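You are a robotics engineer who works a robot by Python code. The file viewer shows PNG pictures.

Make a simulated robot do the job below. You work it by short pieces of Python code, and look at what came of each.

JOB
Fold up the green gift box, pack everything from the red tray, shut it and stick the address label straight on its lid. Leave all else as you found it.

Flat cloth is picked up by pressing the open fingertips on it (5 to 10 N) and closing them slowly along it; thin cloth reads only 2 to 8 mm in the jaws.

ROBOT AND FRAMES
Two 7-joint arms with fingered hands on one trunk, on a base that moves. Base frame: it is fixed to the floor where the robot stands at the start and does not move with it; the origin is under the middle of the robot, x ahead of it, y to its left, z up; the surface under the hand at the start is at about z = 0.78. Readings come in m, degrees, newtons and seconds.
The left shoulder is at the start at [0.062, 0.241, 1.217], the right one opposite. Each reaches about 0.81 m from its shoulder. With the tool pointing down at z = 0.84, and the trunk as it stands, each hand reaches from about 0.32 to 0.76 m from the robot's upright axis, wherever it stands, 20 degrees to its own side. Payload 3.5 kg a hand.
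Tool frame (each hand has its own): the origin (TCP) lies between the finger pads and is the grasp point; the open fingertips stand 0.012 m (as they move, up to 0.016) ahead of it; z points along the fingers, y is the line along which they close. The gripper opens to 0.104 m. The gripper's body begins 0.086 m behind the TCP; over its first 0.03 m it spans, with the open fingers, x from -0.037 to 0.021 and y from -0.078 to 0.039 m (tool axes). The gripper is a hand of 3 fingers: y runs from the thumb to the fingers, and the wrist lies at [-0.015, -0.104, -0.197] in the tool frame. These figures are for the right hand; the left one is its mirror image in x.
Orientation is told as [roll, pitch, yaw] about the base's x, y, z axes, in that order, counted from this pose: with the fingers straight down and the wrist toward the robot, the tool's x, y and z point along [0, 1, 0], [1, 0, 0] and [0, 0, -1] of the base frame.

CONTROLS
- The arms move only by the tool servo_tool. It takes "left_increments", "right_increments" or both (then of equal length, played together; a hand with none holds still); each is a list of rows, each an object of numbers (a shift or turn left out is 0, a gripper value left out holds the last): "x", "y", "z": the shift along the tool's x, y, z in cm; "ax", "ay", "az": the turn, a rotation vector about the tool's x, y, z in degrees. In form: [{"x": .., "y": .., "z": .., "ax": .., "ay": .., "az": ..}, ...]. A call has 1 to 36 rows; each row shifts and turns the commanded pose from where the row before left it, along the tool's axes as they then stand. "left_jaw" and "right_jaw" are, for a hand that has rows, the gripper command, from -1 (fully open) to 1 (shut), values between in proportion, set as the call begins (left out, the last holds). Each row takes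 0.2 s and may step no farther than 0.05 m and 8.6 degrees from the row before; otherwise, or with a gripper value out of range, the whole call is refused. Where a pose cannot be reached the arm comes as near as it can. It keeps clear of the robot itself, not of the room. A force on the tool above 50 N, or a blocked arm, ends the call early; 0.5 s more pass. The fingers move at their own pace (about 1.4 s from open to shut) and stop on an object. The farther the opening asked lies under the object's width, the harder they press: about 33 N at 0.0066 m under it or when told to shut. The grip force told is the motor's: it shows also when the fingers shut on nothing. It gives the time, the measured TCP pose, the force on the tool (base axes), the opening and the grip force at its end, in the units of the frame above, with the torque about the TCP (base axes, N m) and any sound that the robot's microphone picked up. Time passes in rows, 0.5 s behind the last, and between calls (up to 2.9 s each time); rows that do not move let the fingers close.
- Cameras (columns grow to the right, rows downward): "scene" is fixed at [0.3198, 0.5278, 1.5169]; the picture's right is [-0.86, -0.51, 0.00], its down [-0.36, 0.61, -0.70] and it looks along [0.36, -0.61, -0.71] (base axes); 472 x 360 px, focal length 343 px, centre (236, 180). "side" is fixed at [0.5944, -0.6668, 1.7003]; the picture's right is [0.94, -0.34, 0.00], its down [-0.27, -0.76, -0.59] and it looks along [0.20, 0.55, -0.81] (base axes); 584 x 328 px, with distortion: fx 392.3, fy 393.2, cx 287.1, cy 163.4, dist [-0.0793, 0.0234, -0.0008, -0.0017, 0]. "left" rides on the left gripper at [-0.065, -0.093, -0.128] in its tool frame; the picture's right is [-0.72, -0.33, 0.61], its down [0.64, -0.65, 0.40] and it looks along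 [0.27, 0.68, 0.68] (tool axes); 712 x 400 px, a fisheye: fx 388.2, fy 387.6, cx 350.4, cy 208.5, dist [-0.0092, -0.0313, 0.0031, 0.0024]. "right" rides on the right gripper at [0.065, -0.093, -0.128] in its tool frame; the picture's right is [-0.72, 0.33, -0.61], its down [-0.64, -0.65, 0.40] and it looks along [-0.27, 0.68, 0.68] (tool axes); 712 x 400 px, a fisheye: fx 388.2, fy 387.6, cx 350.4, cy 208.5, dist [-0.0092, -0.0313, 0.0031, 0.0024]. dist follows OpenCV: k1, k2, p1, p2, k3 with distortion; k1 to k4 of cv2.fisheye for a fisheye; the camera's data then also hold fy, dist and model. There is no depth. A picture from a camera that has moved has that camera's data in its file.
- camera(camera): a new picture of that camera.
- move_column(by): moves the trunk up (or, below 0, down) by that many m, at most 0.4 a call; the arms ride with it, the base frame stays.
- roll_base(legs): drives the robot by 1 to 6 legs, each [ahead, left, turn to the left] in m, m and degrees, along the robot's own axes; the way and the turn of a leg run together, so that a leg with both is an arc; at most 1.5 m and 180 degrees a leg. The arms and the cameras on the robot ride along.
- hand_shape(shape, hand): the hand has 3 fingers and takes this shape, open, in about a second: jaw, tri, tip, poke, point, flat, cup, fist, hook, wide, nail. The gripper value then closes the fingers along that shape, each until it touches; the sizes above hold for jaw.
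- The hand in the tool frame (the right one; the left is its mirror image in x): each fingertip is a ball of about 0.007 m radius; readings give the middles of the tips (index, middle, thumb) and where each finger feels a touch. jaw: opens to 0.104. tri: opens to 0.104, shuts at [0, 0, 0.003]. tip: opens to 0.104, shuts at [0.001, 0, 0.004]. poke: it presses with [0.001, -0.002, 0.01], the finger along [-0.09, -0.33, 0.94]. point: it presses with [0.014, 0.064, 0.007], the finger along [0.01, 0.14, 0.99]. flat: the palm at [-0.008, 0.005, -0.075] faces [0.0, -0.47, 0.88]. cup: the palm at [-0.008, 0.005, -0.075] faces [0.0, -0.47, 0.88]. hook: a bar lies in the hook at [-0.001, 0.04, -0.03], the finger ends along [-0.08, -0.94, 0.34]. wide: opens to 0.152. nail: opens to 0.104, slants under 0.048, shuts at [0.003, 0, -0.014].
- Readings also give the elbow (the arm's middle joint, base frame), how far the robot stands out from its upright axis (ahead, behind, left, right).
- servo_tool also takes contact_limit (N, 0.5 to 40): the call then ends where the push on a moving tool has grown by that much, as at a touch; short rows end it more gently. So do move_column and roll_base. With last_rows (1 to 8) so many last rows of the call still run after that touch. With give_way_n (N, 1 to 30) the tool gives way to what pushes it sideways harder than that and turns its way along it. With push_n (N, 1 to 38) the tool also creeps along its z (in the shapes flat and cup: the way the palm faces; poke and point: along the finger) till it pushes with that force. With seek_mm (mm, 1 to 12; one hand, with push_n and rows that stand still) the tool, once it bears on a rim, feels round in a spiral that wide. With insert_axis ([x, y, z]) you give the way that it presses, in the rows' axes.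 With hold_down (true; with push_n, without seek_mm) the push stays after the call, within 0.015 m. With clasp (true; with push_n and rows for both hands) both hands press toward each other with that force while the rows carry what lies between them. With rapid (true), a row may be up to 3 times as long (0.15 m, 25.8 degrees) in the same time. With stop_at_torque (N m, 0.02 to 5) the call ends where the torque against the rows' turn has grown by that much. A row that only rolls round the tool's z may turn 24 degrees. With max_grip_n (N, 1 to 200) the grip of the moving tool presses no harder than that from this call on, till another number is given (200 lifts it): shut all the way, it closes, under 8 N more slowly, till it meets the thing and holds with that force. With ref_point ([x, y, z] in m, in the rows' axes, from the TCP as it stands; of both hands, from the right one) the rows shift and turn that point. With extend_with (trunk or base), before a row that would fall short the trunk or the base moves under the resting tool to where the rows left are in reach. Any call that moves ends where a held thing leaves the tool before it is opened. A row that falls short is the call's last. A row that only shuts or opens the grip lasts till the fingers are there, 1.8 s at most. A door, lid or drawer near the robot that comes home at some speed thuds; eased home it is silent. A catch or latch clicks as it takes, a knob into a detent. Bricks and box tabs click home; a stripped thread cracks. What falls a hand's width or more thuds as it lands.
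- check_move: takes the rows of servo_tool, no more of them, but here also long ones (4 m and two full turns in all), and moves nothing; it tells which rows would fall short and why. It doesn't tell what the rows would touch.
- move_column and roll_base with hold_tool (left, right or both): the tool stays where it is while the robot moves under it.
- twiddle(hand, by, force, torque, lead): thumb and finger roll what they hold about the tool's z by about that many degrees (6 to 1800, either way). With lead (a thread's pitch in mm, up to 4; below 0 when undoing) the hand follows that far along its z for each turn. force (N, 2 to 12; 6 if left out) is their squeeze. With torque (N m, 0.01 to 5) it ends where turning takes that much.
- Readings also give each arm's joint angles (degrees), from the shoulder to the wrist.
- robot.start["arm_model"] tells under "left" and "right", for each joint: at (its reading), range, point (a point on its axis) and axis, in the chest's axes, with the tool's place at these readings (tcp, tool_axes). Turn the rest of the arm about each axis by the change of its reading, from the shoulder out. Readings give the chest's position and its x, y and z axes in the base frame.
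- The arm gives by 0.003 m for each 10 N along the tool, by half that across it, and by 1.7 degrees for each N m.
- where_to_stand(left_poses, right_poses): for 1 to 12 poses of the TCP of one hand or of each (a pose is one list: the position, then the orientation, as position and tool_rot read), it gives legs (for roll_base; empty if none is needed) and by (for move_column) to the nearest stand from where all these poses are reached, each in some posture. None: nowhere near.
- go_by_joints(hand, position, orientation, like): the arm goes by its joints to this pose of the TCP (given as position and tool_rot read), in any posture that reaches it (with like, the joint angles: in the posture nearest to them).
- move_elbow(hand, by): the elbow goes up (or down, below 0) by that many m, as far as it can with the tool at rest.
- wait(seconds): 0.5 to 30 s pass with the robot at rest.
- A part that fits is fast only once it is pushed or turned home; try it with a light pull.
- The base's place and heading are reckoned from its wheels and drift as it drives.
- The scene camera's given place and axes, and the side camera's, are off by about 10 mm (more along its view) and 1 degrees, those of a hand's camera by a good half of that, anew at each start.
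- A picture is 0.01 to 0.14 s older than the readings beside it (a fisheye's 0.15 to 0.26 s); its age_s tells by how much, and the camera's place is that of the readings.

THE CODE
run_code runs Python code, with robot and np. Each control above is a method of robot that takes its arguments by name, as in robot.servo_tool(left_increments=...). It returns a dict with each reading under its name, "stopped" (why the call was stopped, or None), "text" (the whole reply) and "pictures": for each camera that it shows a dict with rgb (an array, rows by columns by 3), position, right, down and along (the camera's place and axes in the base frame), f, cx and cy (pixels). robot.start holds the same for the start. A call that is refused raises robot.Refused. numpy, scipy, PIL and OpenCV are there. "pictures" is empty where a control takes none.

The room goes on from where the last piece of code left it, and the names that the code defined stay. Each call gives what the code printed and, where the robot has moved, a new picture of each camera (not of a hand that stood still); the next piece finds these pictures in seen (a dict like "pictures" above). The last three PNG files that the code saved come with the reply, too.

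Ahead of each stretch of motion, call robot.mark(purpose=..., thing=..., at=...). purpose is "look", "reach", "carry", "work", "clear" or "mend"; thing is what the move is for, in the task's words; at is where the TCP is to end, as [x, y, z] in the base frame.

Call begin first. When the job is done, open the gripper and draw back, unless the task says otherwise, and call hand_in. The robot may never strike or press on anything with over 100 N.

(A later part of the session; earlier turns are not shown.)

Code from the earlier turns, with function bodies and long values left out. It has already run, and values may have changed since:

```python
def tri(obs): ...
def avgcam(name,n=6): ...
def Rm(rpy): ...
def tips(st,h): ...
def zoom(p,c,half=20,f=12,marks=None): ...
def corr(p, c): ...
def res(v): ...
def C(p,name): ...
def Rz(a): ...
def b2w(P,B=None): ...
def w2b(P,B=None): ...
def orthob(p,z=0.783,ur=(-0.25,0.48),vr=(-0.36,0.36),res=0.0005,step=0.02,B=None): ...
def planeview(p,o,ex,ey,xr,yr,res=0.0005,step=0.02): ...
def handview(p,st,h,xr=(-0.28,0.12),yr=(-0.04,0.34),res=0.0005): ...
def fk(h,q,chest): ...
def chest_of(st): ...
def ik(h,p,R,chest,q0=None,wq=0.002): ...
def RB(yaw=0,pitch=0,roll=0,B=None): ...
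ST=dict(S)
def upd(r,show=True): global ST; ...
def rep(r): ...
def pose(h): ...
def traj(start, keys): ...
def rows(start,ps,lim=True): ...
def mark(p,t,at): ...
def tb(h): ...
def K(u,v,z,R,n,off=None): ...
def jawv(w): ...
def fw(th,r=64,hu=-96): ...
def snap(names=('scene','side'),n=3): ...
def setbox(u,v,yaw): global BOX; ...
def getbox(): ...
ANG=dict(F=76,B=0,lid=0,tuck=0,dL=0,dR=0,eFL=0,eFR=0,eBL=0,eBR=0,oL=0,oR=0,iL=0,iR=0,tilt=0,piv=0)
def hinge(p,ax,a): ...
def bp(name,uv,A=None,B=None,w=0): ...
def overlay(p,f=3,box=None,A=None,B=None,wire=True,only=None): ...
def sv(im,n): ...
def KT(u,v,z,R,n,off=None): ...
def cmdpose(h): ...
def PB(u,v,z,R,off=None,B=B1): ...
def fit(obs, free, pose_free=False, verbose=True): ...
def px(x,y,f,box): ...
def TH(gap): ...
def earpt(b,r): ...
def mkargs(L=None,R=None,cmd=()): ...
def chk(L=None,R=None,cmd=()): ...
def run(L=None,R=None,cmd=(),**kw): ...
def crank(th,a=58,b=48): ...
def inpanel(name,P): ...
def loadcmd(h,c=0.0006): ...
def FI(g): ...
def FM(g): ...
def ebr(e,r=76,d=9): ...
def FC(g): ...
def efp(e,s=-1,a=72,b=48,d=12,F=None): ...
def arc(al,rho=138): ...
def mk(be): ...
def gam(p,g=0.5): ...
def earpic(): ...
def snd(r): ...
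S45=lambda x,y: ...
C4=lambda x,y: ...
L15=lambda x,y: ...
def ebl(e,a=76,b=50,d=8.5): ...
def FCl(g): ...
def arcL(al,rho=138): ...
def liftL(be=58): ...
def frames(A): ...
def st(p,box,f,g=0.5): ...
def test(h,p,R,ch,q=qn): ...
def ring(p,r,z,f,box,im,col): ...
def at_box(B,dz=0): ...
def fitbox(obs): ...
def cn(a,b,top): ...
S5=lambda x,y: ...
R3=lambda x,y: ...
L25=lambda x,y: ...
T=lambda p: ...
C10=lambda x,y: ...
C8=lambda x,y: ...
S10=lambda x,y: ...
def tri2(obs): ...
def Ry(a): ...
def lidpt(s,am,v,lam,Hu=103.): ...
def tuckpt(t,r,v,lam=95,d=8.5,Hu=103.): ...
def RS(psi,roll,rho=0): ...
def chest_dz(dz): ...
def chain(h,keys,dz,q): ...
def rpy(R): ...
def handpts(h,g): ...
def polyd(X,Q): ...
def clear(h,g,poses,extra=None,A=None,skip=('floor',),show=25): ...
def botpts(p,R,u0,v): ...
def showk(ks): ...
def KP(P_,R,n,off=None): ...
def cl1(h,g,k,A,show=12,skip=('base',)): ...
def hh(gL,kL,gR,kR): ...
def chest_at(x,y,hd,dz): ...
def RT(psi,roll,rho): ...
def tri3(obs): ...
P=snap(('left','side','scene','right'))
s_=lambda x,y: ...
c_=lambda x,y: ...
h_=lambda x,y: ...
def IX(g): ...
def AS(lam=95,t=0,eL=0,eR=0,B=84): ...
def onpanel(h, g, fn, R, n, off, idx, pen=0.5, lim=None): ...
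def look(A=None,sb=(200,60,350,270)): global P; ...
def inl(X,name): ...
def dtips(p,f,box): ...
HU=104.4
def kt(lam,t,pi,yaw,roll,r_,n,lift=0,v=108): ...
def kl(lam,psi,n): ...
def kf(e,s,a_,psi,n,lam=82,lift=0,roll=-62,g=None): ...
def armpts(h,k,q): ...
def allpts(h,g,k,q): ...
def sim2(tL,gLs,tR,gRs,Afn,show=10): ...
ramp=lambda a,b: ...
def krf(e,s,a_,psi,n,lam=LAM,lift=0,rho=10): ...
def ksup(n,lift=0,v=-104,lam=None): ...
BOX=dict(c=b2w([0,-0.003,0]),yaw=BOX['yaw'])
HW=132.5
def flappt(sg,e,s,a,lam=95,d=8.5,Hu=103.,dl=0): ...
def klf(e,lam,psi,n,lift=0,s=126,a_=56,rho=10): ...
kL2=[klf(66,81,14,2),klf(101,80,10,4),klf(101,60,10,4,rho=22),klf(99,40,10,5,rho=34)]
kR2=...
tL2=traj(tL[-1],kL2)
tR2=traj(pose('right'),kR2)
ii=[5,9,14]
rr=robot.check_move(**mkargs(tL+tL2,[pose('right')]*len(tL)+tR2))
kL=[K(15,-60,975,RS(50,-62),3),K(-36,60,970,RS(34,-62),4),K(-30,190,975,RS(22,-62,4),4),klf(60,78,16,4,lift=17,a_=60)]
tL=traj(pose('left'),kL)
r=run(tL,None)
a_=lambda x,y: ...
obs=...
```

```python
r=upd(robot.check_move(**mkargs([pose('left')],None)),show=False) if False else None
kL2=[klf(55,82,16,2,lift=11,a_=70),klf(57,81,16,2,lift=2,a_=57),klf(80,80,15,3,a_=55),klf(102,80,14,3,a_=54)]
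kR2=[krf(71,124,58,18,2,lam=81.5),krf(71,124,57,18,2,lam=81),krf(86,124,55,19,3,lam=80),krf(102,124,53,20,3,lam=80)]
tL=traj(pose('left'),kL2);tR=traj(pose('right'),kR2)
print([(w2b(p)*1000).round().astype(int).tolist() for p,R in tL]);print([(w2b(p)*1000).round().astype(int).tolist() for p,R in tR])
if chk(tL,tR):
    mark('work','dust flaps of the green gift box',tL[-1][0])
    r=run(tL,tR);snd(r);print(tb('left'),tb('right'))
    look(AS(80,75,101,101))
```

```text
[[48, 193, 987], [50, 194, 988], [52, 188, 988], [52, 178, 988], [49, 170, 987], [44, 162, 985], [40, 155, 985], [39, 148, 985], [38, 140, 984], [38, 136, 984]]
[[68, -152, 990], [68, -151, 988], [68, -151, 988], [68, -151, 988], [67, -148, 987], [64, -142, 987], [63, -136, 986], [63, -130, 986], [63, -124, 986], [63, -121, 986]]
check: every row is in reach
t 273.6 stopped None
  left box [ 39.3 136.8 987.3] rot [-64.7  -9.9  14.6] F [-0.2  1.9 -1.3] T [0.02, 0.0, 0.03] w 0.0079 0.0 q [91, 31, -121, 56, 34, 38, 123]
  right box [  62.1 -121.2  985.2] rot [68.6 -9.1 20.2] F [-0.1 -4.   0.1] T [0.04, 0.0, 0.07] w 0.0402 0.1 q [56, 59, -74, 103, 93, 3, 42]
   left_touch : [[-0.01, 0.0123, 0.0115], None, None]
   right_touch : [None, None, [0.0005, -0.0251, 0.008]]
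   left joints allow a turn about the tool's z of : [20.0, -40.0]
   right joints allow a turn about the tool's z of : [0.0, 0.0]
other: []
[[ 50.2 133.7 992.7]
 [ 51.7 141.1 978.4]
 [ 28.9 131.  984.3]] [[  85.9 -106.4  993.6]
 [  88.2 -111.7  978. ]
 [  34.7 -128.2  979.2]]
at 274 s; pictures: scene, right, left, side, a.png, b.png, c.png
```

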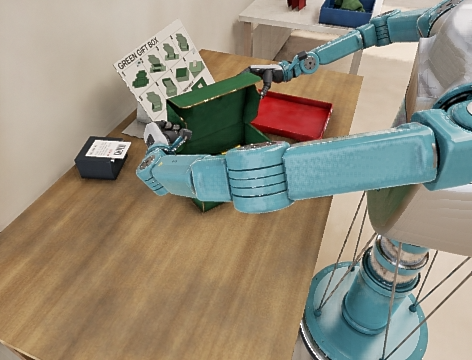

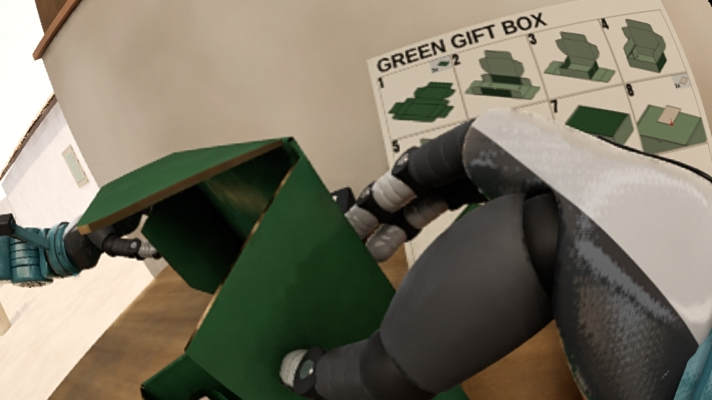

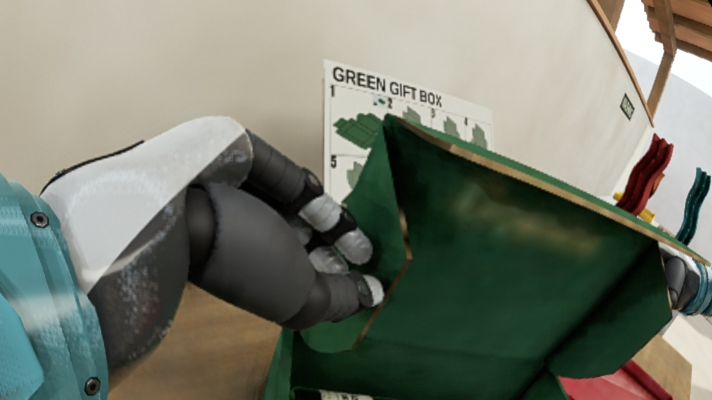

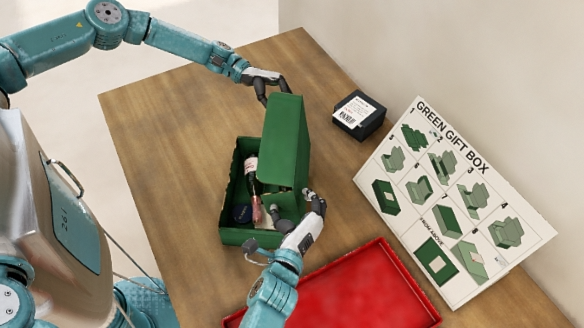

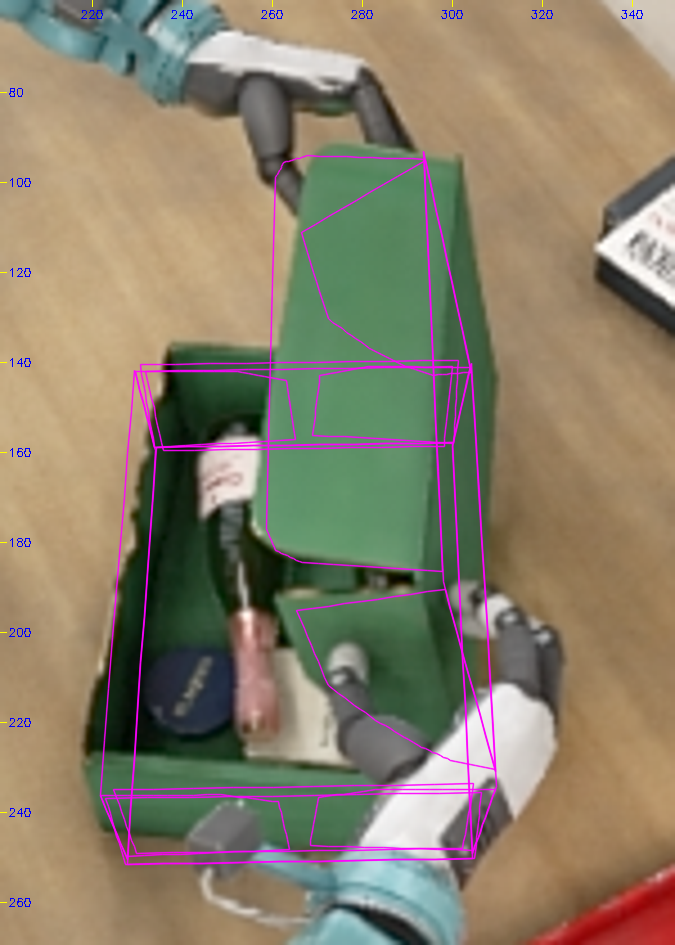

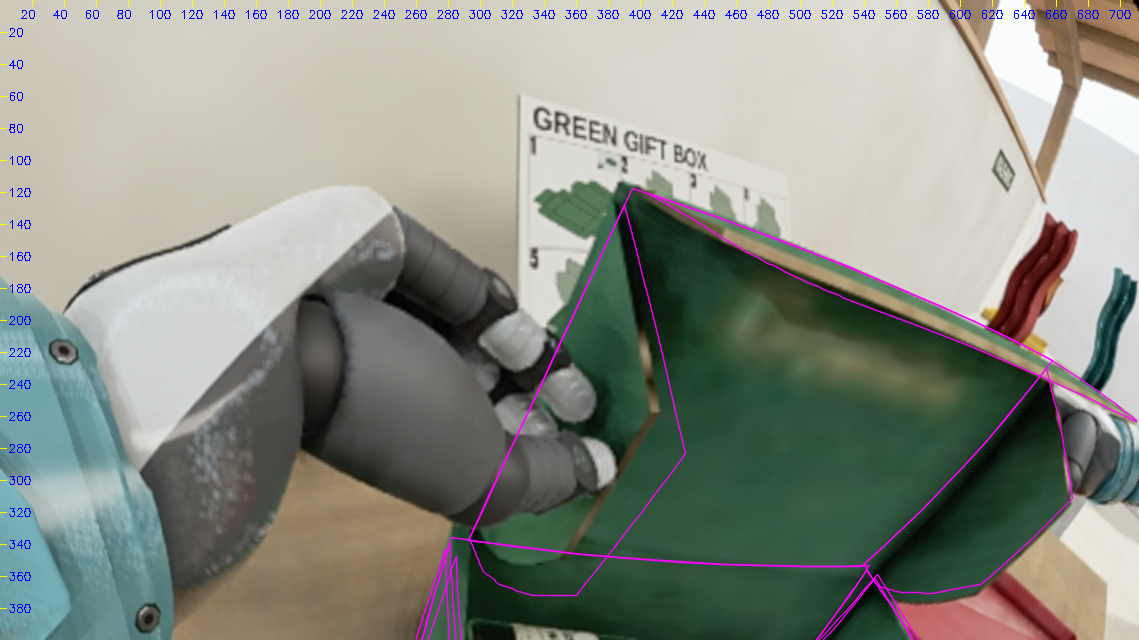

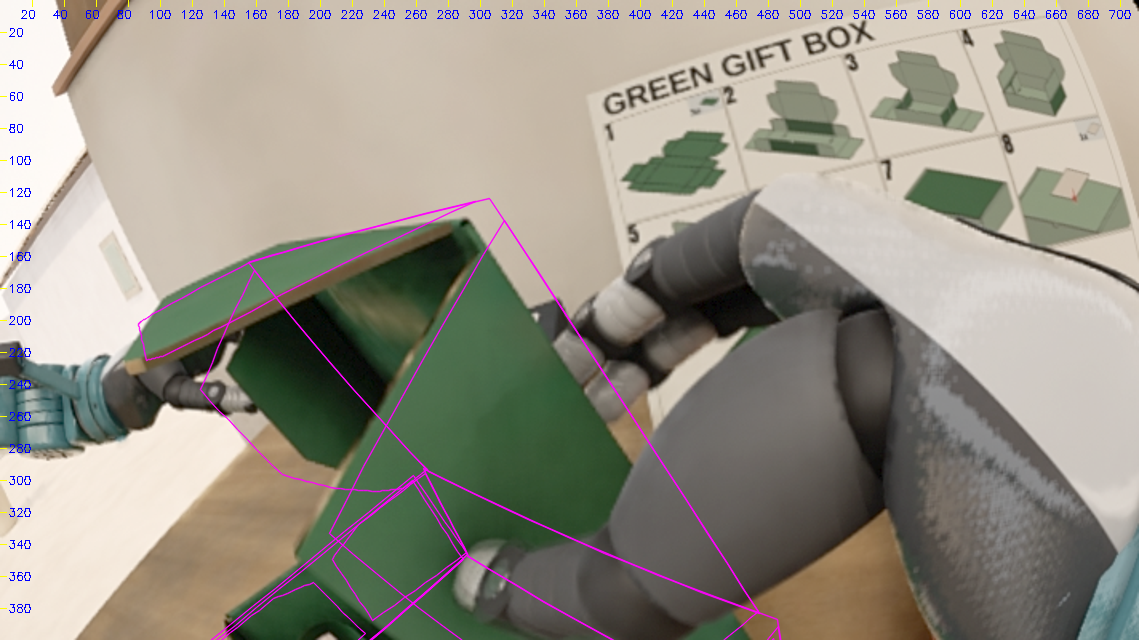

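```python
sv(overlay(gam(P['side'],0.7),6,(200,60,350,270),wire=False),'a');sv(overlay(gam(P['scene'],0.7),6,(140,50,310,230),wire=False),'b');sv(overlay(gam(P['right'],0.5),3,(60,100,420,400),wire=False),'c')
print(ST['right_fingertips'],r['text'])
```

```text
[[0.0057, 0.0284, 0.0038], [-0.0107, 0.0263, 0.0041], [-0.0003, -0.0287, 0.0032]] t: 273.6
left_position: [0.8145, -0.0242, 0.9873]
left_tool_rot: [-64.7, -9.9, -4.1]
left_contact_force: [0.4, 1.9, -1.3]
left_wrist_torque: [0.02, 0.0, 0.03]
left_grip_width: 0.0079
left_gripper_force: 0.0
left_shape: jaw
left_fingertips: [[-0.0058, 0.0105, 0.0037], [0.0104, 0.0114, 0.0038], [-0.0004, -0.0119, 0.0032]]
left_touch: [[-0.01, 0.0123, 0.0115], -, -]
left_joint angles: [90.6, 30.6, -121.0, 56.2, 34.4, 38.4, 123.1]
left_elbow: [0.4727, 0.2007, 1.1728]
right_position: [0.7533, -0.2759, 0.9852]
right_tool_rot: [68.6, -9.1, 1.5]
right_contact_force: [-1.4, -3.8, 0.1]
right_wrist_torque: [0.04, 0.0, 0.07]
right_grip_width: 0.0402
right_gripper_force: 0.1
right_shape: jaw
right_fingertips: [[0.0057, 0.0284, 0.0038], [-0.0107, 0.0263, 0.0041], [-0.0003, -0.0287, 0.0032]]
right_touch: [-, -, [0.0005, -0.0251, 0.008]]
right_joint angles: [55.8, 58.7, -73.9, 103.1, 93.2, 3.3, 41.9]
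right_elbow: [0.462, -0.6621, 1.106]
left joints allow a turn about the tool's z of: [20.0, -40.0]
right joints allow a turn about the tool's z of: [0.0, 0.0]
trunk travel left (down, up): [-0.315, 0.439]
robot x, y, heading: [0.1953, -0.2129, 7.9]
stands out: [0.697, 0.24, 0.446, 0.555]
chest position: [0.2374, -0.2076, 1.2197]
chest axes: [[0.9839, 0.136, -0.1163], [-0.1369, 0.9906, 0.0001], [0.1153, 0.0158, 0.9932]]
at 274 s; pictures: a.png, b.png, c.png
```

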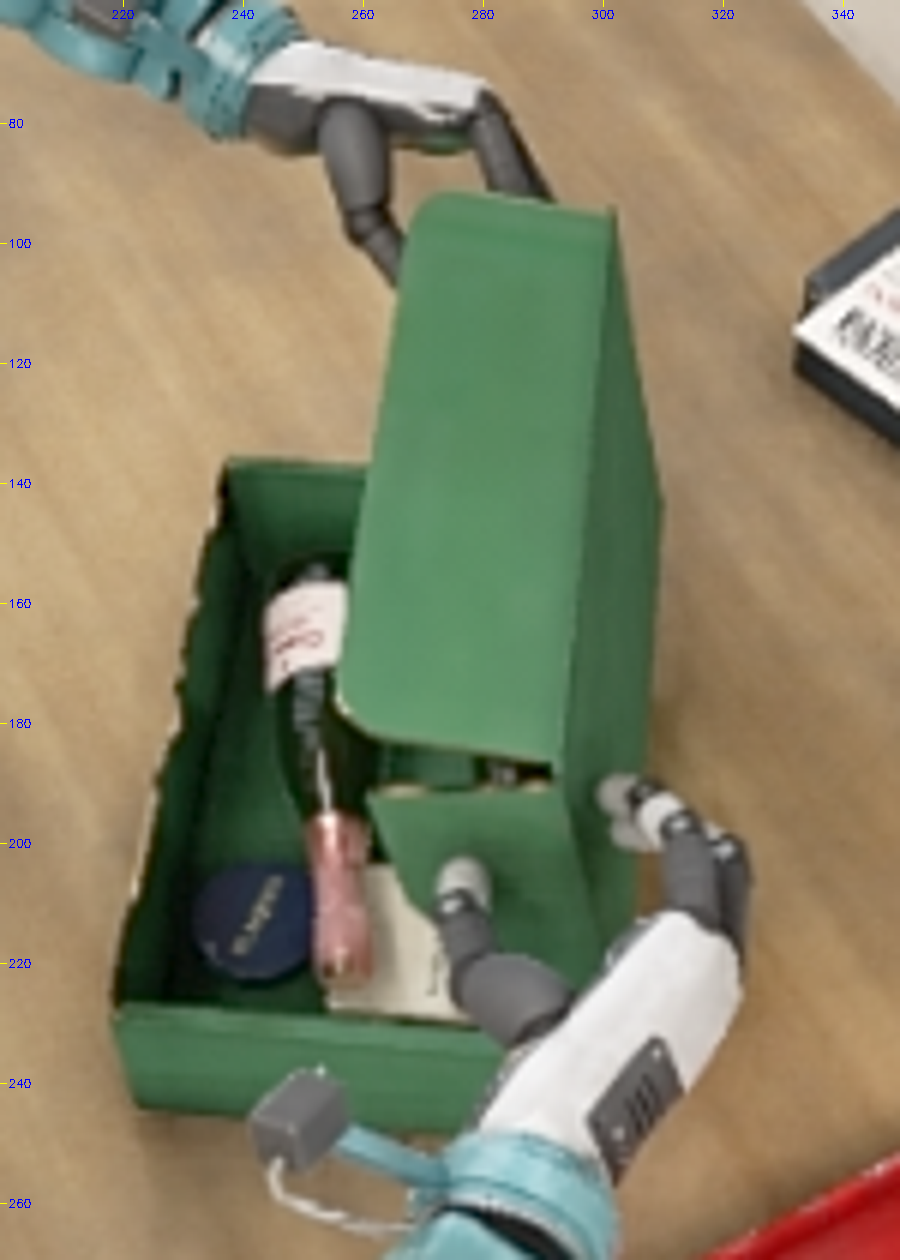

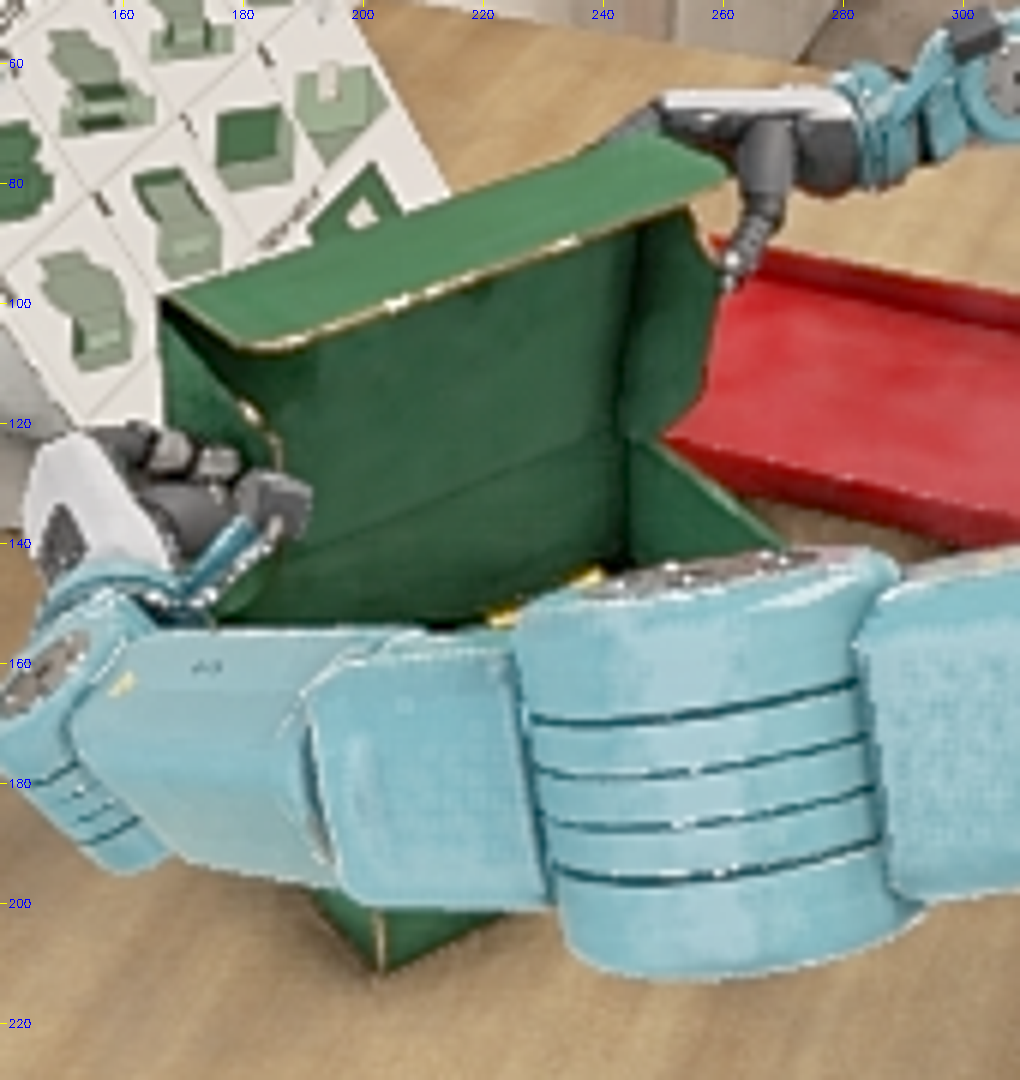

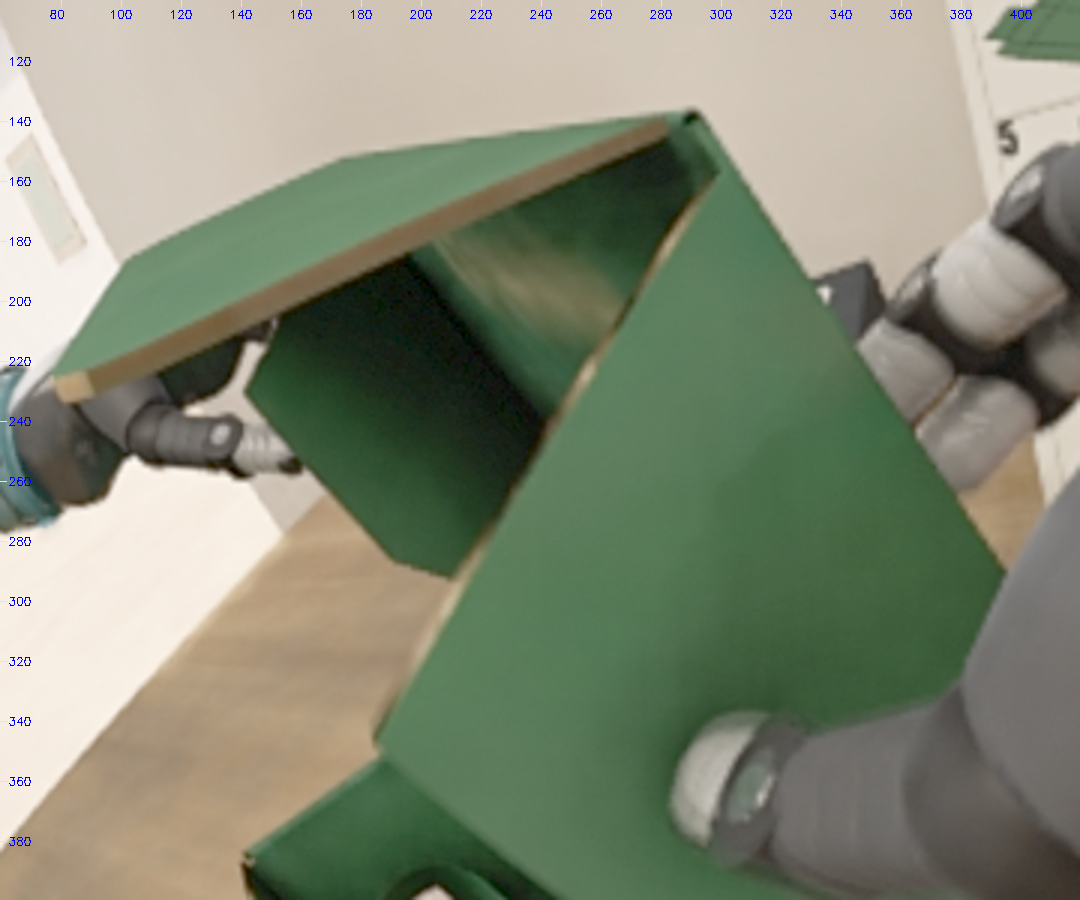

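```python
sd,sc=P['side'],P['scene'];c_=lambda x,y:px(x,y,6,(140,50));r_=lambda x,y:px(x,y,3,(60,100))
g_=fitbox([(sd,cn(-1,-1,0),s_(138,1107)),(sd,(-100,-145,866),s_(113,1010)),(sd,(-100,145,866),s_(224,458)),(sc,cn(-1,1,0),c_(383,973)),(sc,(94.6,-136,784),c_(630,563)),(P['right'],(-100,145,866),r_(243,858))])
setbox(*g_)
ANG.update(AS(80,75,100,100))
obs=[(sd,'lid',(369,HW),s_(613,208)),(sd,'lid',(369,-HW),s_(558,778)),(sd,'dR',(336,-206),s_(369,793)),(sd,'lid',(181,HW),s_(663,500)),(sc,'lid',(369,HW),c_(162,297)),(sc,'dL',(336,206),c_(280,447)),(sc,'dR',(264,-206),c_(703,396)),(P['right'],'lid',(369,-HW),r_(695,112)),(P['right'],'dR',(336,-206),r_(378,742)),(P['right'],'dL',(336,206),r_(246,391)),(P['right'],'tuck',(442,-119),r_(80,385)),(P['left'],'lid',(369,HW),h_(619,184)),(P['left'],'dL',(336,206),h_(656,411)),(P['left'],'dL',(264,206),h_(567,560)),(P['left'],'dR',(336,-206),h_(1075,503)),(P['left'],'dR',(264,-206),h_(1007,590))]
fit(obs,['lid','tuck','dL','dR','B']);LAM=180-ANG['B']-ANG['lid'];print('lam',LAM,w2b(bp('lid',[(181,0)]))*1000)
for h in('left','right'): print(h,(w2b(pose(h)[0])*1000).round(1),np.round(rpy(Rz(-BOX['yaw'])@pose(h)[1])),inl(tb(h),'lid'))
print('shoulders',[(w2b(fk(h,ST[h+'_joint angles'],chest_of(ST))[2][1])*1000).round() for h in('left','right')])
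sv(overlay(gam(P['side'],0.7),5,(200,60,350,270)),'a');sv(overlay(gam(P['left'],0.6),1.6),'b');sv(overlay(gam(P['right'],0.6),1.6),'c')
```

```text
[ 187.9 -140.8  -33.7] [0.2, 1.1, -1.3, 1.9, 0.9, -0.5, -0.7, 0.5, -0.5, -2.4, -1.8, -1.6]
{'lid': 17.4, 'tuck': 74.5, 'dL': 104.3, 'dR': 95.3, 'B': 82.4} [ 187.9 -140.8  -33.7] res [1.2, -0.4, 0.8, -0.1, 0.1, 3.6, 2.0, 1.5, -1.7, -0.7, -1.1, -1.5, -0.3, -1.3, -4.6, -1.9, 1.1, 1.3, 0.5, 0.0, -2.1, 1.0, 1.1, -6.8, 0.5, -4.9, -0.4, -7.2, 4.1, 3.5, -11.0, 3.5]
lam 80.19999999999999 [[1.07241793e+02 3.57651608e-15 8.67253321e+02]]
left [ 20.  132.8 987.3] [-65. -10.  21.] [[136.6 -53.6 130.9]
 [122.3 -55.3 138.6]
 [131.8 -75.5 125.8]]
right [  72.6 -120.8  985.2] [69. -9. 27.] [[ 126.7    8.9 -103.4]
 [ 110.8    9.2 -108.3]
 [ 120.7  -41.1 -130.9]]
shoulders [array([-538.,  -68., 1217.]), array([-274., -470., 1217.])]
at 274 s; pictures: a.png, b.png, c.png
```

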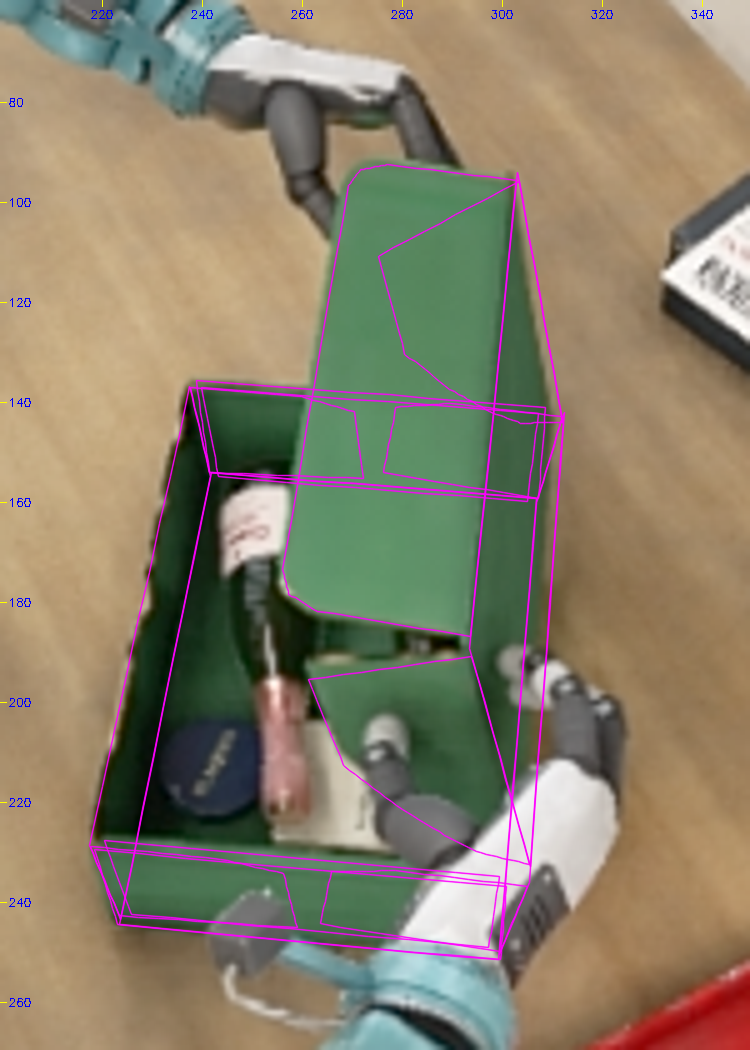

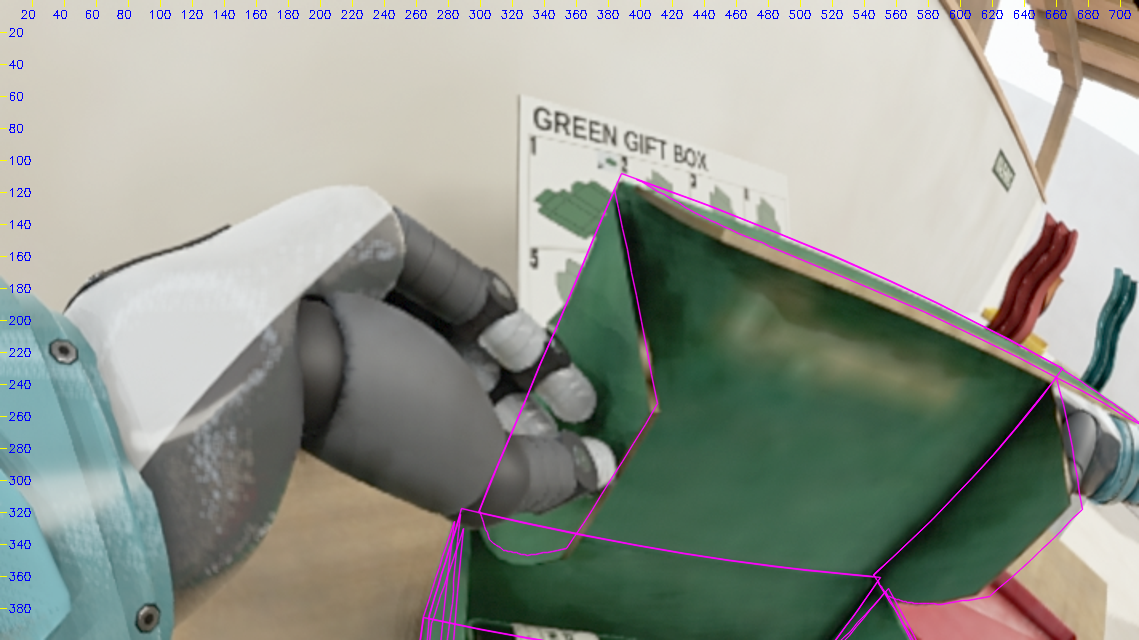

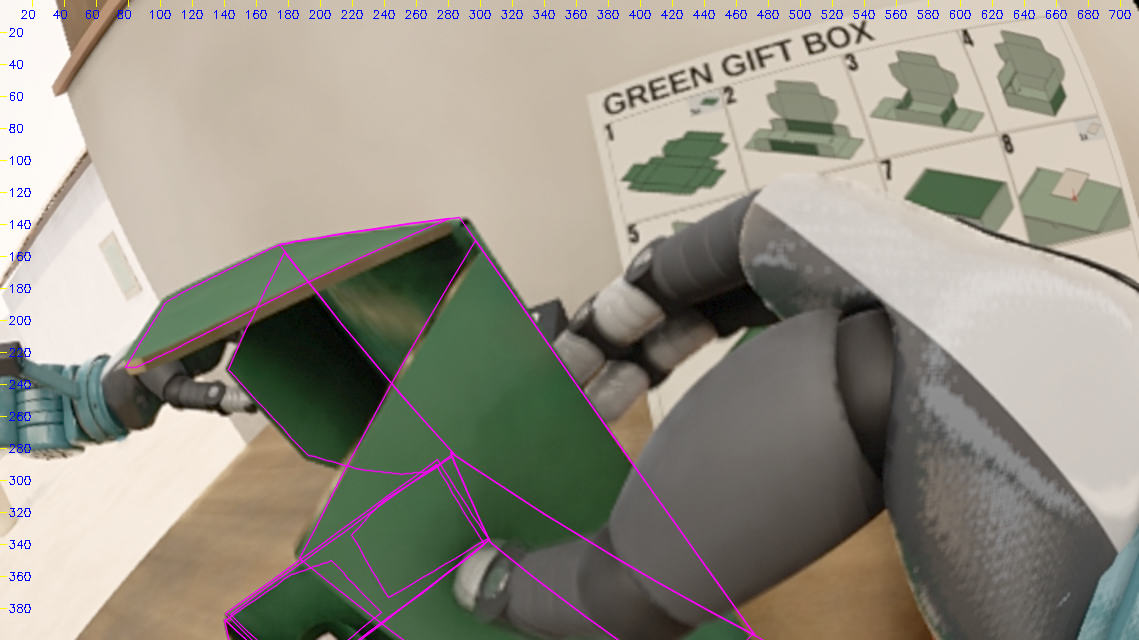

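```python
HU=106.
def ride(h,start,tipi,lam0,steps,frac,dv=0):
    # keep fingertip tipi on its spot of the lid as it turns; the hand turns by frac of the lid's turn
    p,R=start;off=np.array(ST[h+'_fingertips'][tipi]);X=w2b(p+R@off)*1000;t=np.radians(lam0)
    s=-(X[0]-HU)*np.cos(t)+(X[2]-866.7)*np.sin(t);am=-(X[0]-HU)*np.sin(t)-(X[2]-866.7)*np.cos(t)
    return [KP(lidpt(s,am,X[1]+dv,lam,HU),Rz(BOX['yaw'])@Ry(-(lam0-lam)*frac)@Rz(-BOX['yaw'])@R,n,off) for lam,n in steps]
steps=[(70,3),(60,3),(50,3),(42,3)]
kL=ride('left',pose('left'),0,80,steps,0.4);kR=ride('right',pose('right'),2,80,steps,0.95,dv=1)
tL=traj(pose('left'),kL);tR=traj(pose('right'),kR)
sim2(kL,lambda i:8,kR,lambda i:42,lambda i:AS(steps[i][0],75,103,100,83),14)
if chk(tL,tR):
    mark('work','lid of the green gift box',tR[-1][0])
    r=run(tL[:6],tR[:6]);snd(r);print(tb('left'),tb('right'))
    look(AS(60,75,103,100,83))
```

```text
0 [  0 133 972] [('dL', [(12, 2), (0, 2), (6, 10)])] [  53 -120  977] [('lid', [(0, 1), (6, 4)]), ('dR', [(12, -5), (13, 7)])] hh 228 [0, 0] 
1 [-18 133 953] [('dL', [(12, 2), (0, 2), (6, 11)])] [  34 -120  966] [('lid', [(0, 1), (6, 3)]), ('dR', [(12, -5), (13, 7)])] hh 228 [0, 0] 
2 [-32 133 931] [('dL', [(12, 2), (0, 2), (6, 11)])] [  18 -120  952] [('lid', [(0, 1), (6, 3)]), ('dR', [(12, -5), (13, 7)])] hh 228 [0, 0] 
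3 [-40 133 912] [('dL', [(12, 2), (0, 2), (13, 11)])] [   7 -120  939] [('lid', [(0, 1), (6, 3)]), ('dR', [(12, -5), (13, 7)])] hh 228 [0, 0] 
check: every row is in reach
t 275.9 stopped None
  left box [-16.9 132.7 950.8] rot [-67.9 -17.1  22. ] F [ 0.5  1.  -0.1] T [-0.01, 0.01, 0.01] w 0.0075 0.0 q [80, 36, -112, 59, 37, 43, 107]
  right box [  36.1 -118.2  966.2] rot [ 58.9 -26.1  29.9] F [ 0.9 -2.3  0.3] T [-0.02, 0.05, 0.07] w 0.0558 0.1 q [59, 59, -87, 110, 110, 21, 5]
   left_touch : [[-0.0099, 0.0119, 0.0115], None, None]
   right_touch : [[0.0064, 0.0304, 0.0071], None, [0.002, -0.0304, 0.0077]]
   left joints allow a turn about the tool's z of : [20.0, -50.0]
   right joints allow a turn about the tool's z of : [0.0, 0.0]
other: []
[[ -6.6 130.8 957.7]
 [ -3.9 138.4 943.6]
 [-26.  125.7 946.7]] [[  59.6  -97.5  984.1]
 [  68.3 -102.6  971.3]
 [   8.6 -131.4  949.2]]
at 276 s; pictures: scene, right, left, side, a.png, b.png, c.png
```

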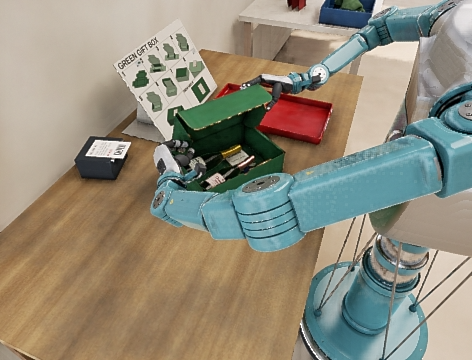

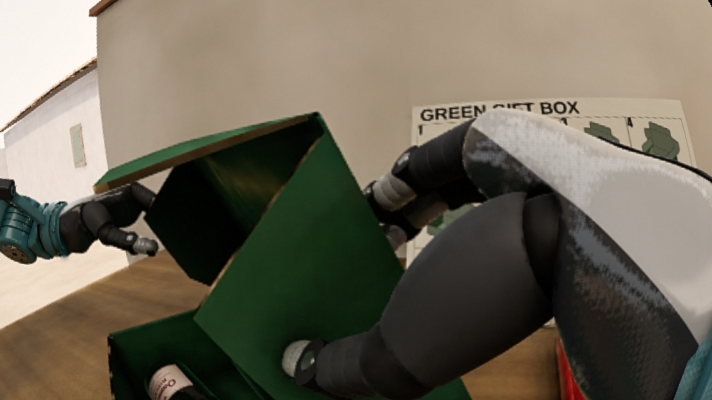

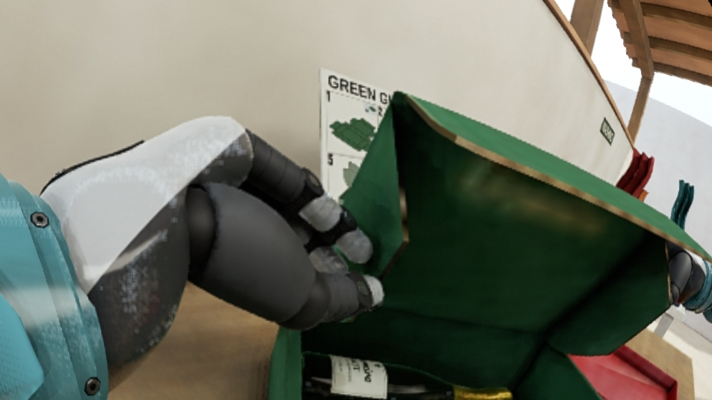

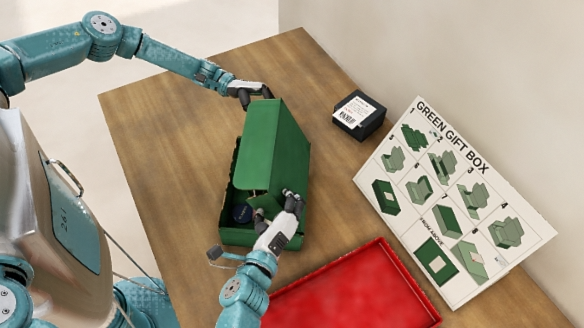

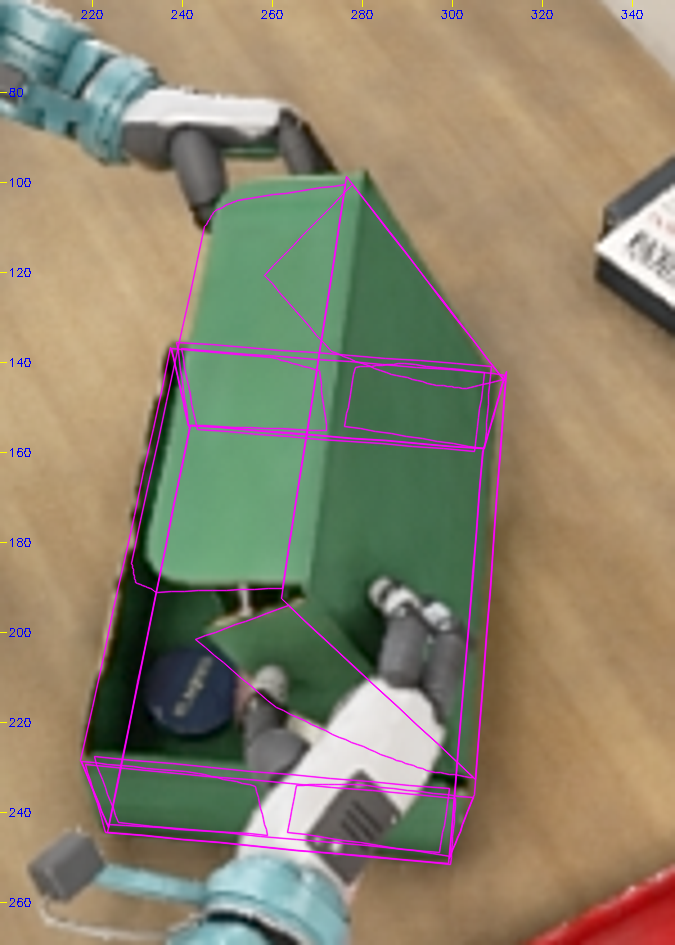

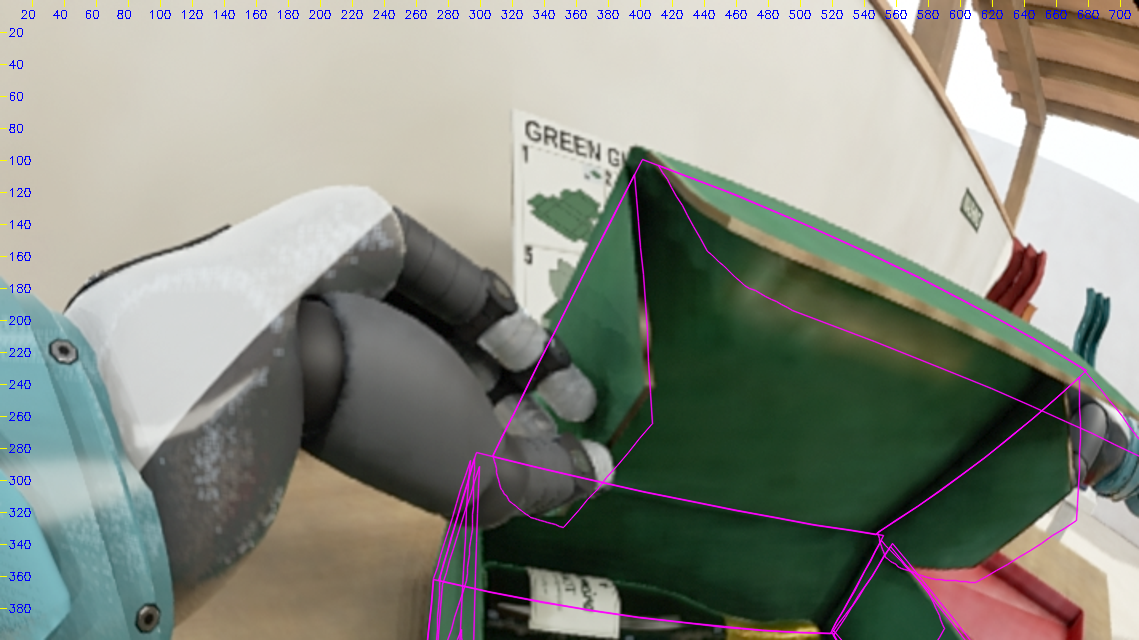

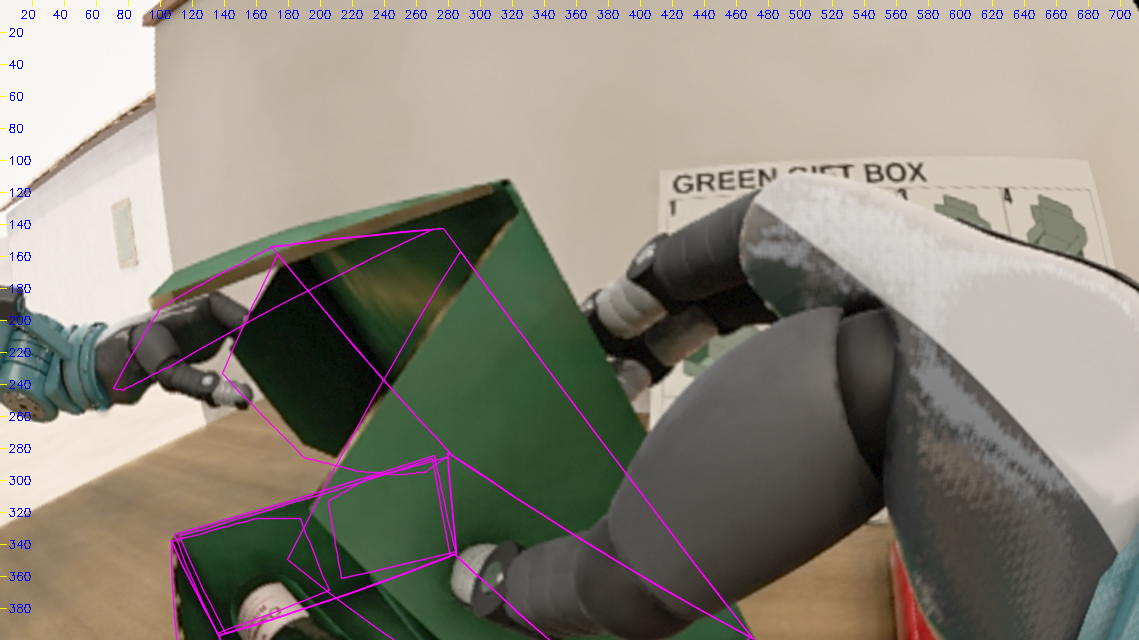

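```python
steps=[(53,3),(42,4)]
kL=ride('left',pose('left'),0,64,[(54.5,3),(44,4)],0.3,dv=1);kR=ride('right',pose('right'),2,64,steps,0.6,dv=0)
tL=traj(pose('left'),kL);tR=traj(pose('right'),kR)
sim2(kL,lambda i:8,kR,lambda i:56,lambda i:AS(steps[i][0],75,101,101,83),16)
if chk(tL,tR):
    r=run(tL,tR);snd(r);print(tb('left'),tb('right'))
    look(AS(43,75,101,100,83))
```

```text
0 [-30 134 930] [('dL', [(0, 2), (12, 3), (6, 11)])] [  20 -118  949] [('lid', [(0, 1), (6, 3), (1, 13)]), ('dR', [(12, 0), (13, 11)])] hh 225 [0, 0] 
1 [-40 134 906] [('dL', [(0, 2), (12, 2), (6, 11)])] [   8 -118  930] [('lid', [(0, 1), (6, 2), (1, 13)]), ('dR', [(12, 0), (13, 11)])] hh 226 [0, 0] 
check: every row is in reach
t 277.8 stopped None
  left box [-40.9 133.2 905.3] rot [-69.8 -22.7  22.8] F [-0.2  1.8 -0.7] T [0.01, -0.01, 0.03] w 0.0072 0.1 q [70, 34, -107, 50, 38, 53, 99]
  right box [   6.  -118.7  930.8] rot [ 50.7 -37.5  34.4] F [ 1.6 -2.4  3.2] T [0.04, -0.01, 0.0] w 0.0566 0.1 q [53, 56, -90, 109, 100, 31, -4]
   left_touch : [[-0.0096, 0.0114, 0.0119], None, None]
   right_touch : [[0.007, 0.031, 0.006], [-0.0104, 0.0292, 0.0058], [0.0021, -0.0324, 0.0077]]
   left joints allow a turn about the tool's z of : [10.0, -60.0]
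   right joints allow a turn about the tool's z of : [40.0, -230.0]
other: []
[[-31.3 131.2 913.2]
 [-27.3 138.9 899.5]
 [-49.5 126.2 900.2]] [[  24.7  -98.   954.2]
 [  36.1 -103.1  943.2]
 [ -18.1 -133.4  907. ]]
at 278 s; pictures: scene, right, left, side, a.png, b.png, c.png
```

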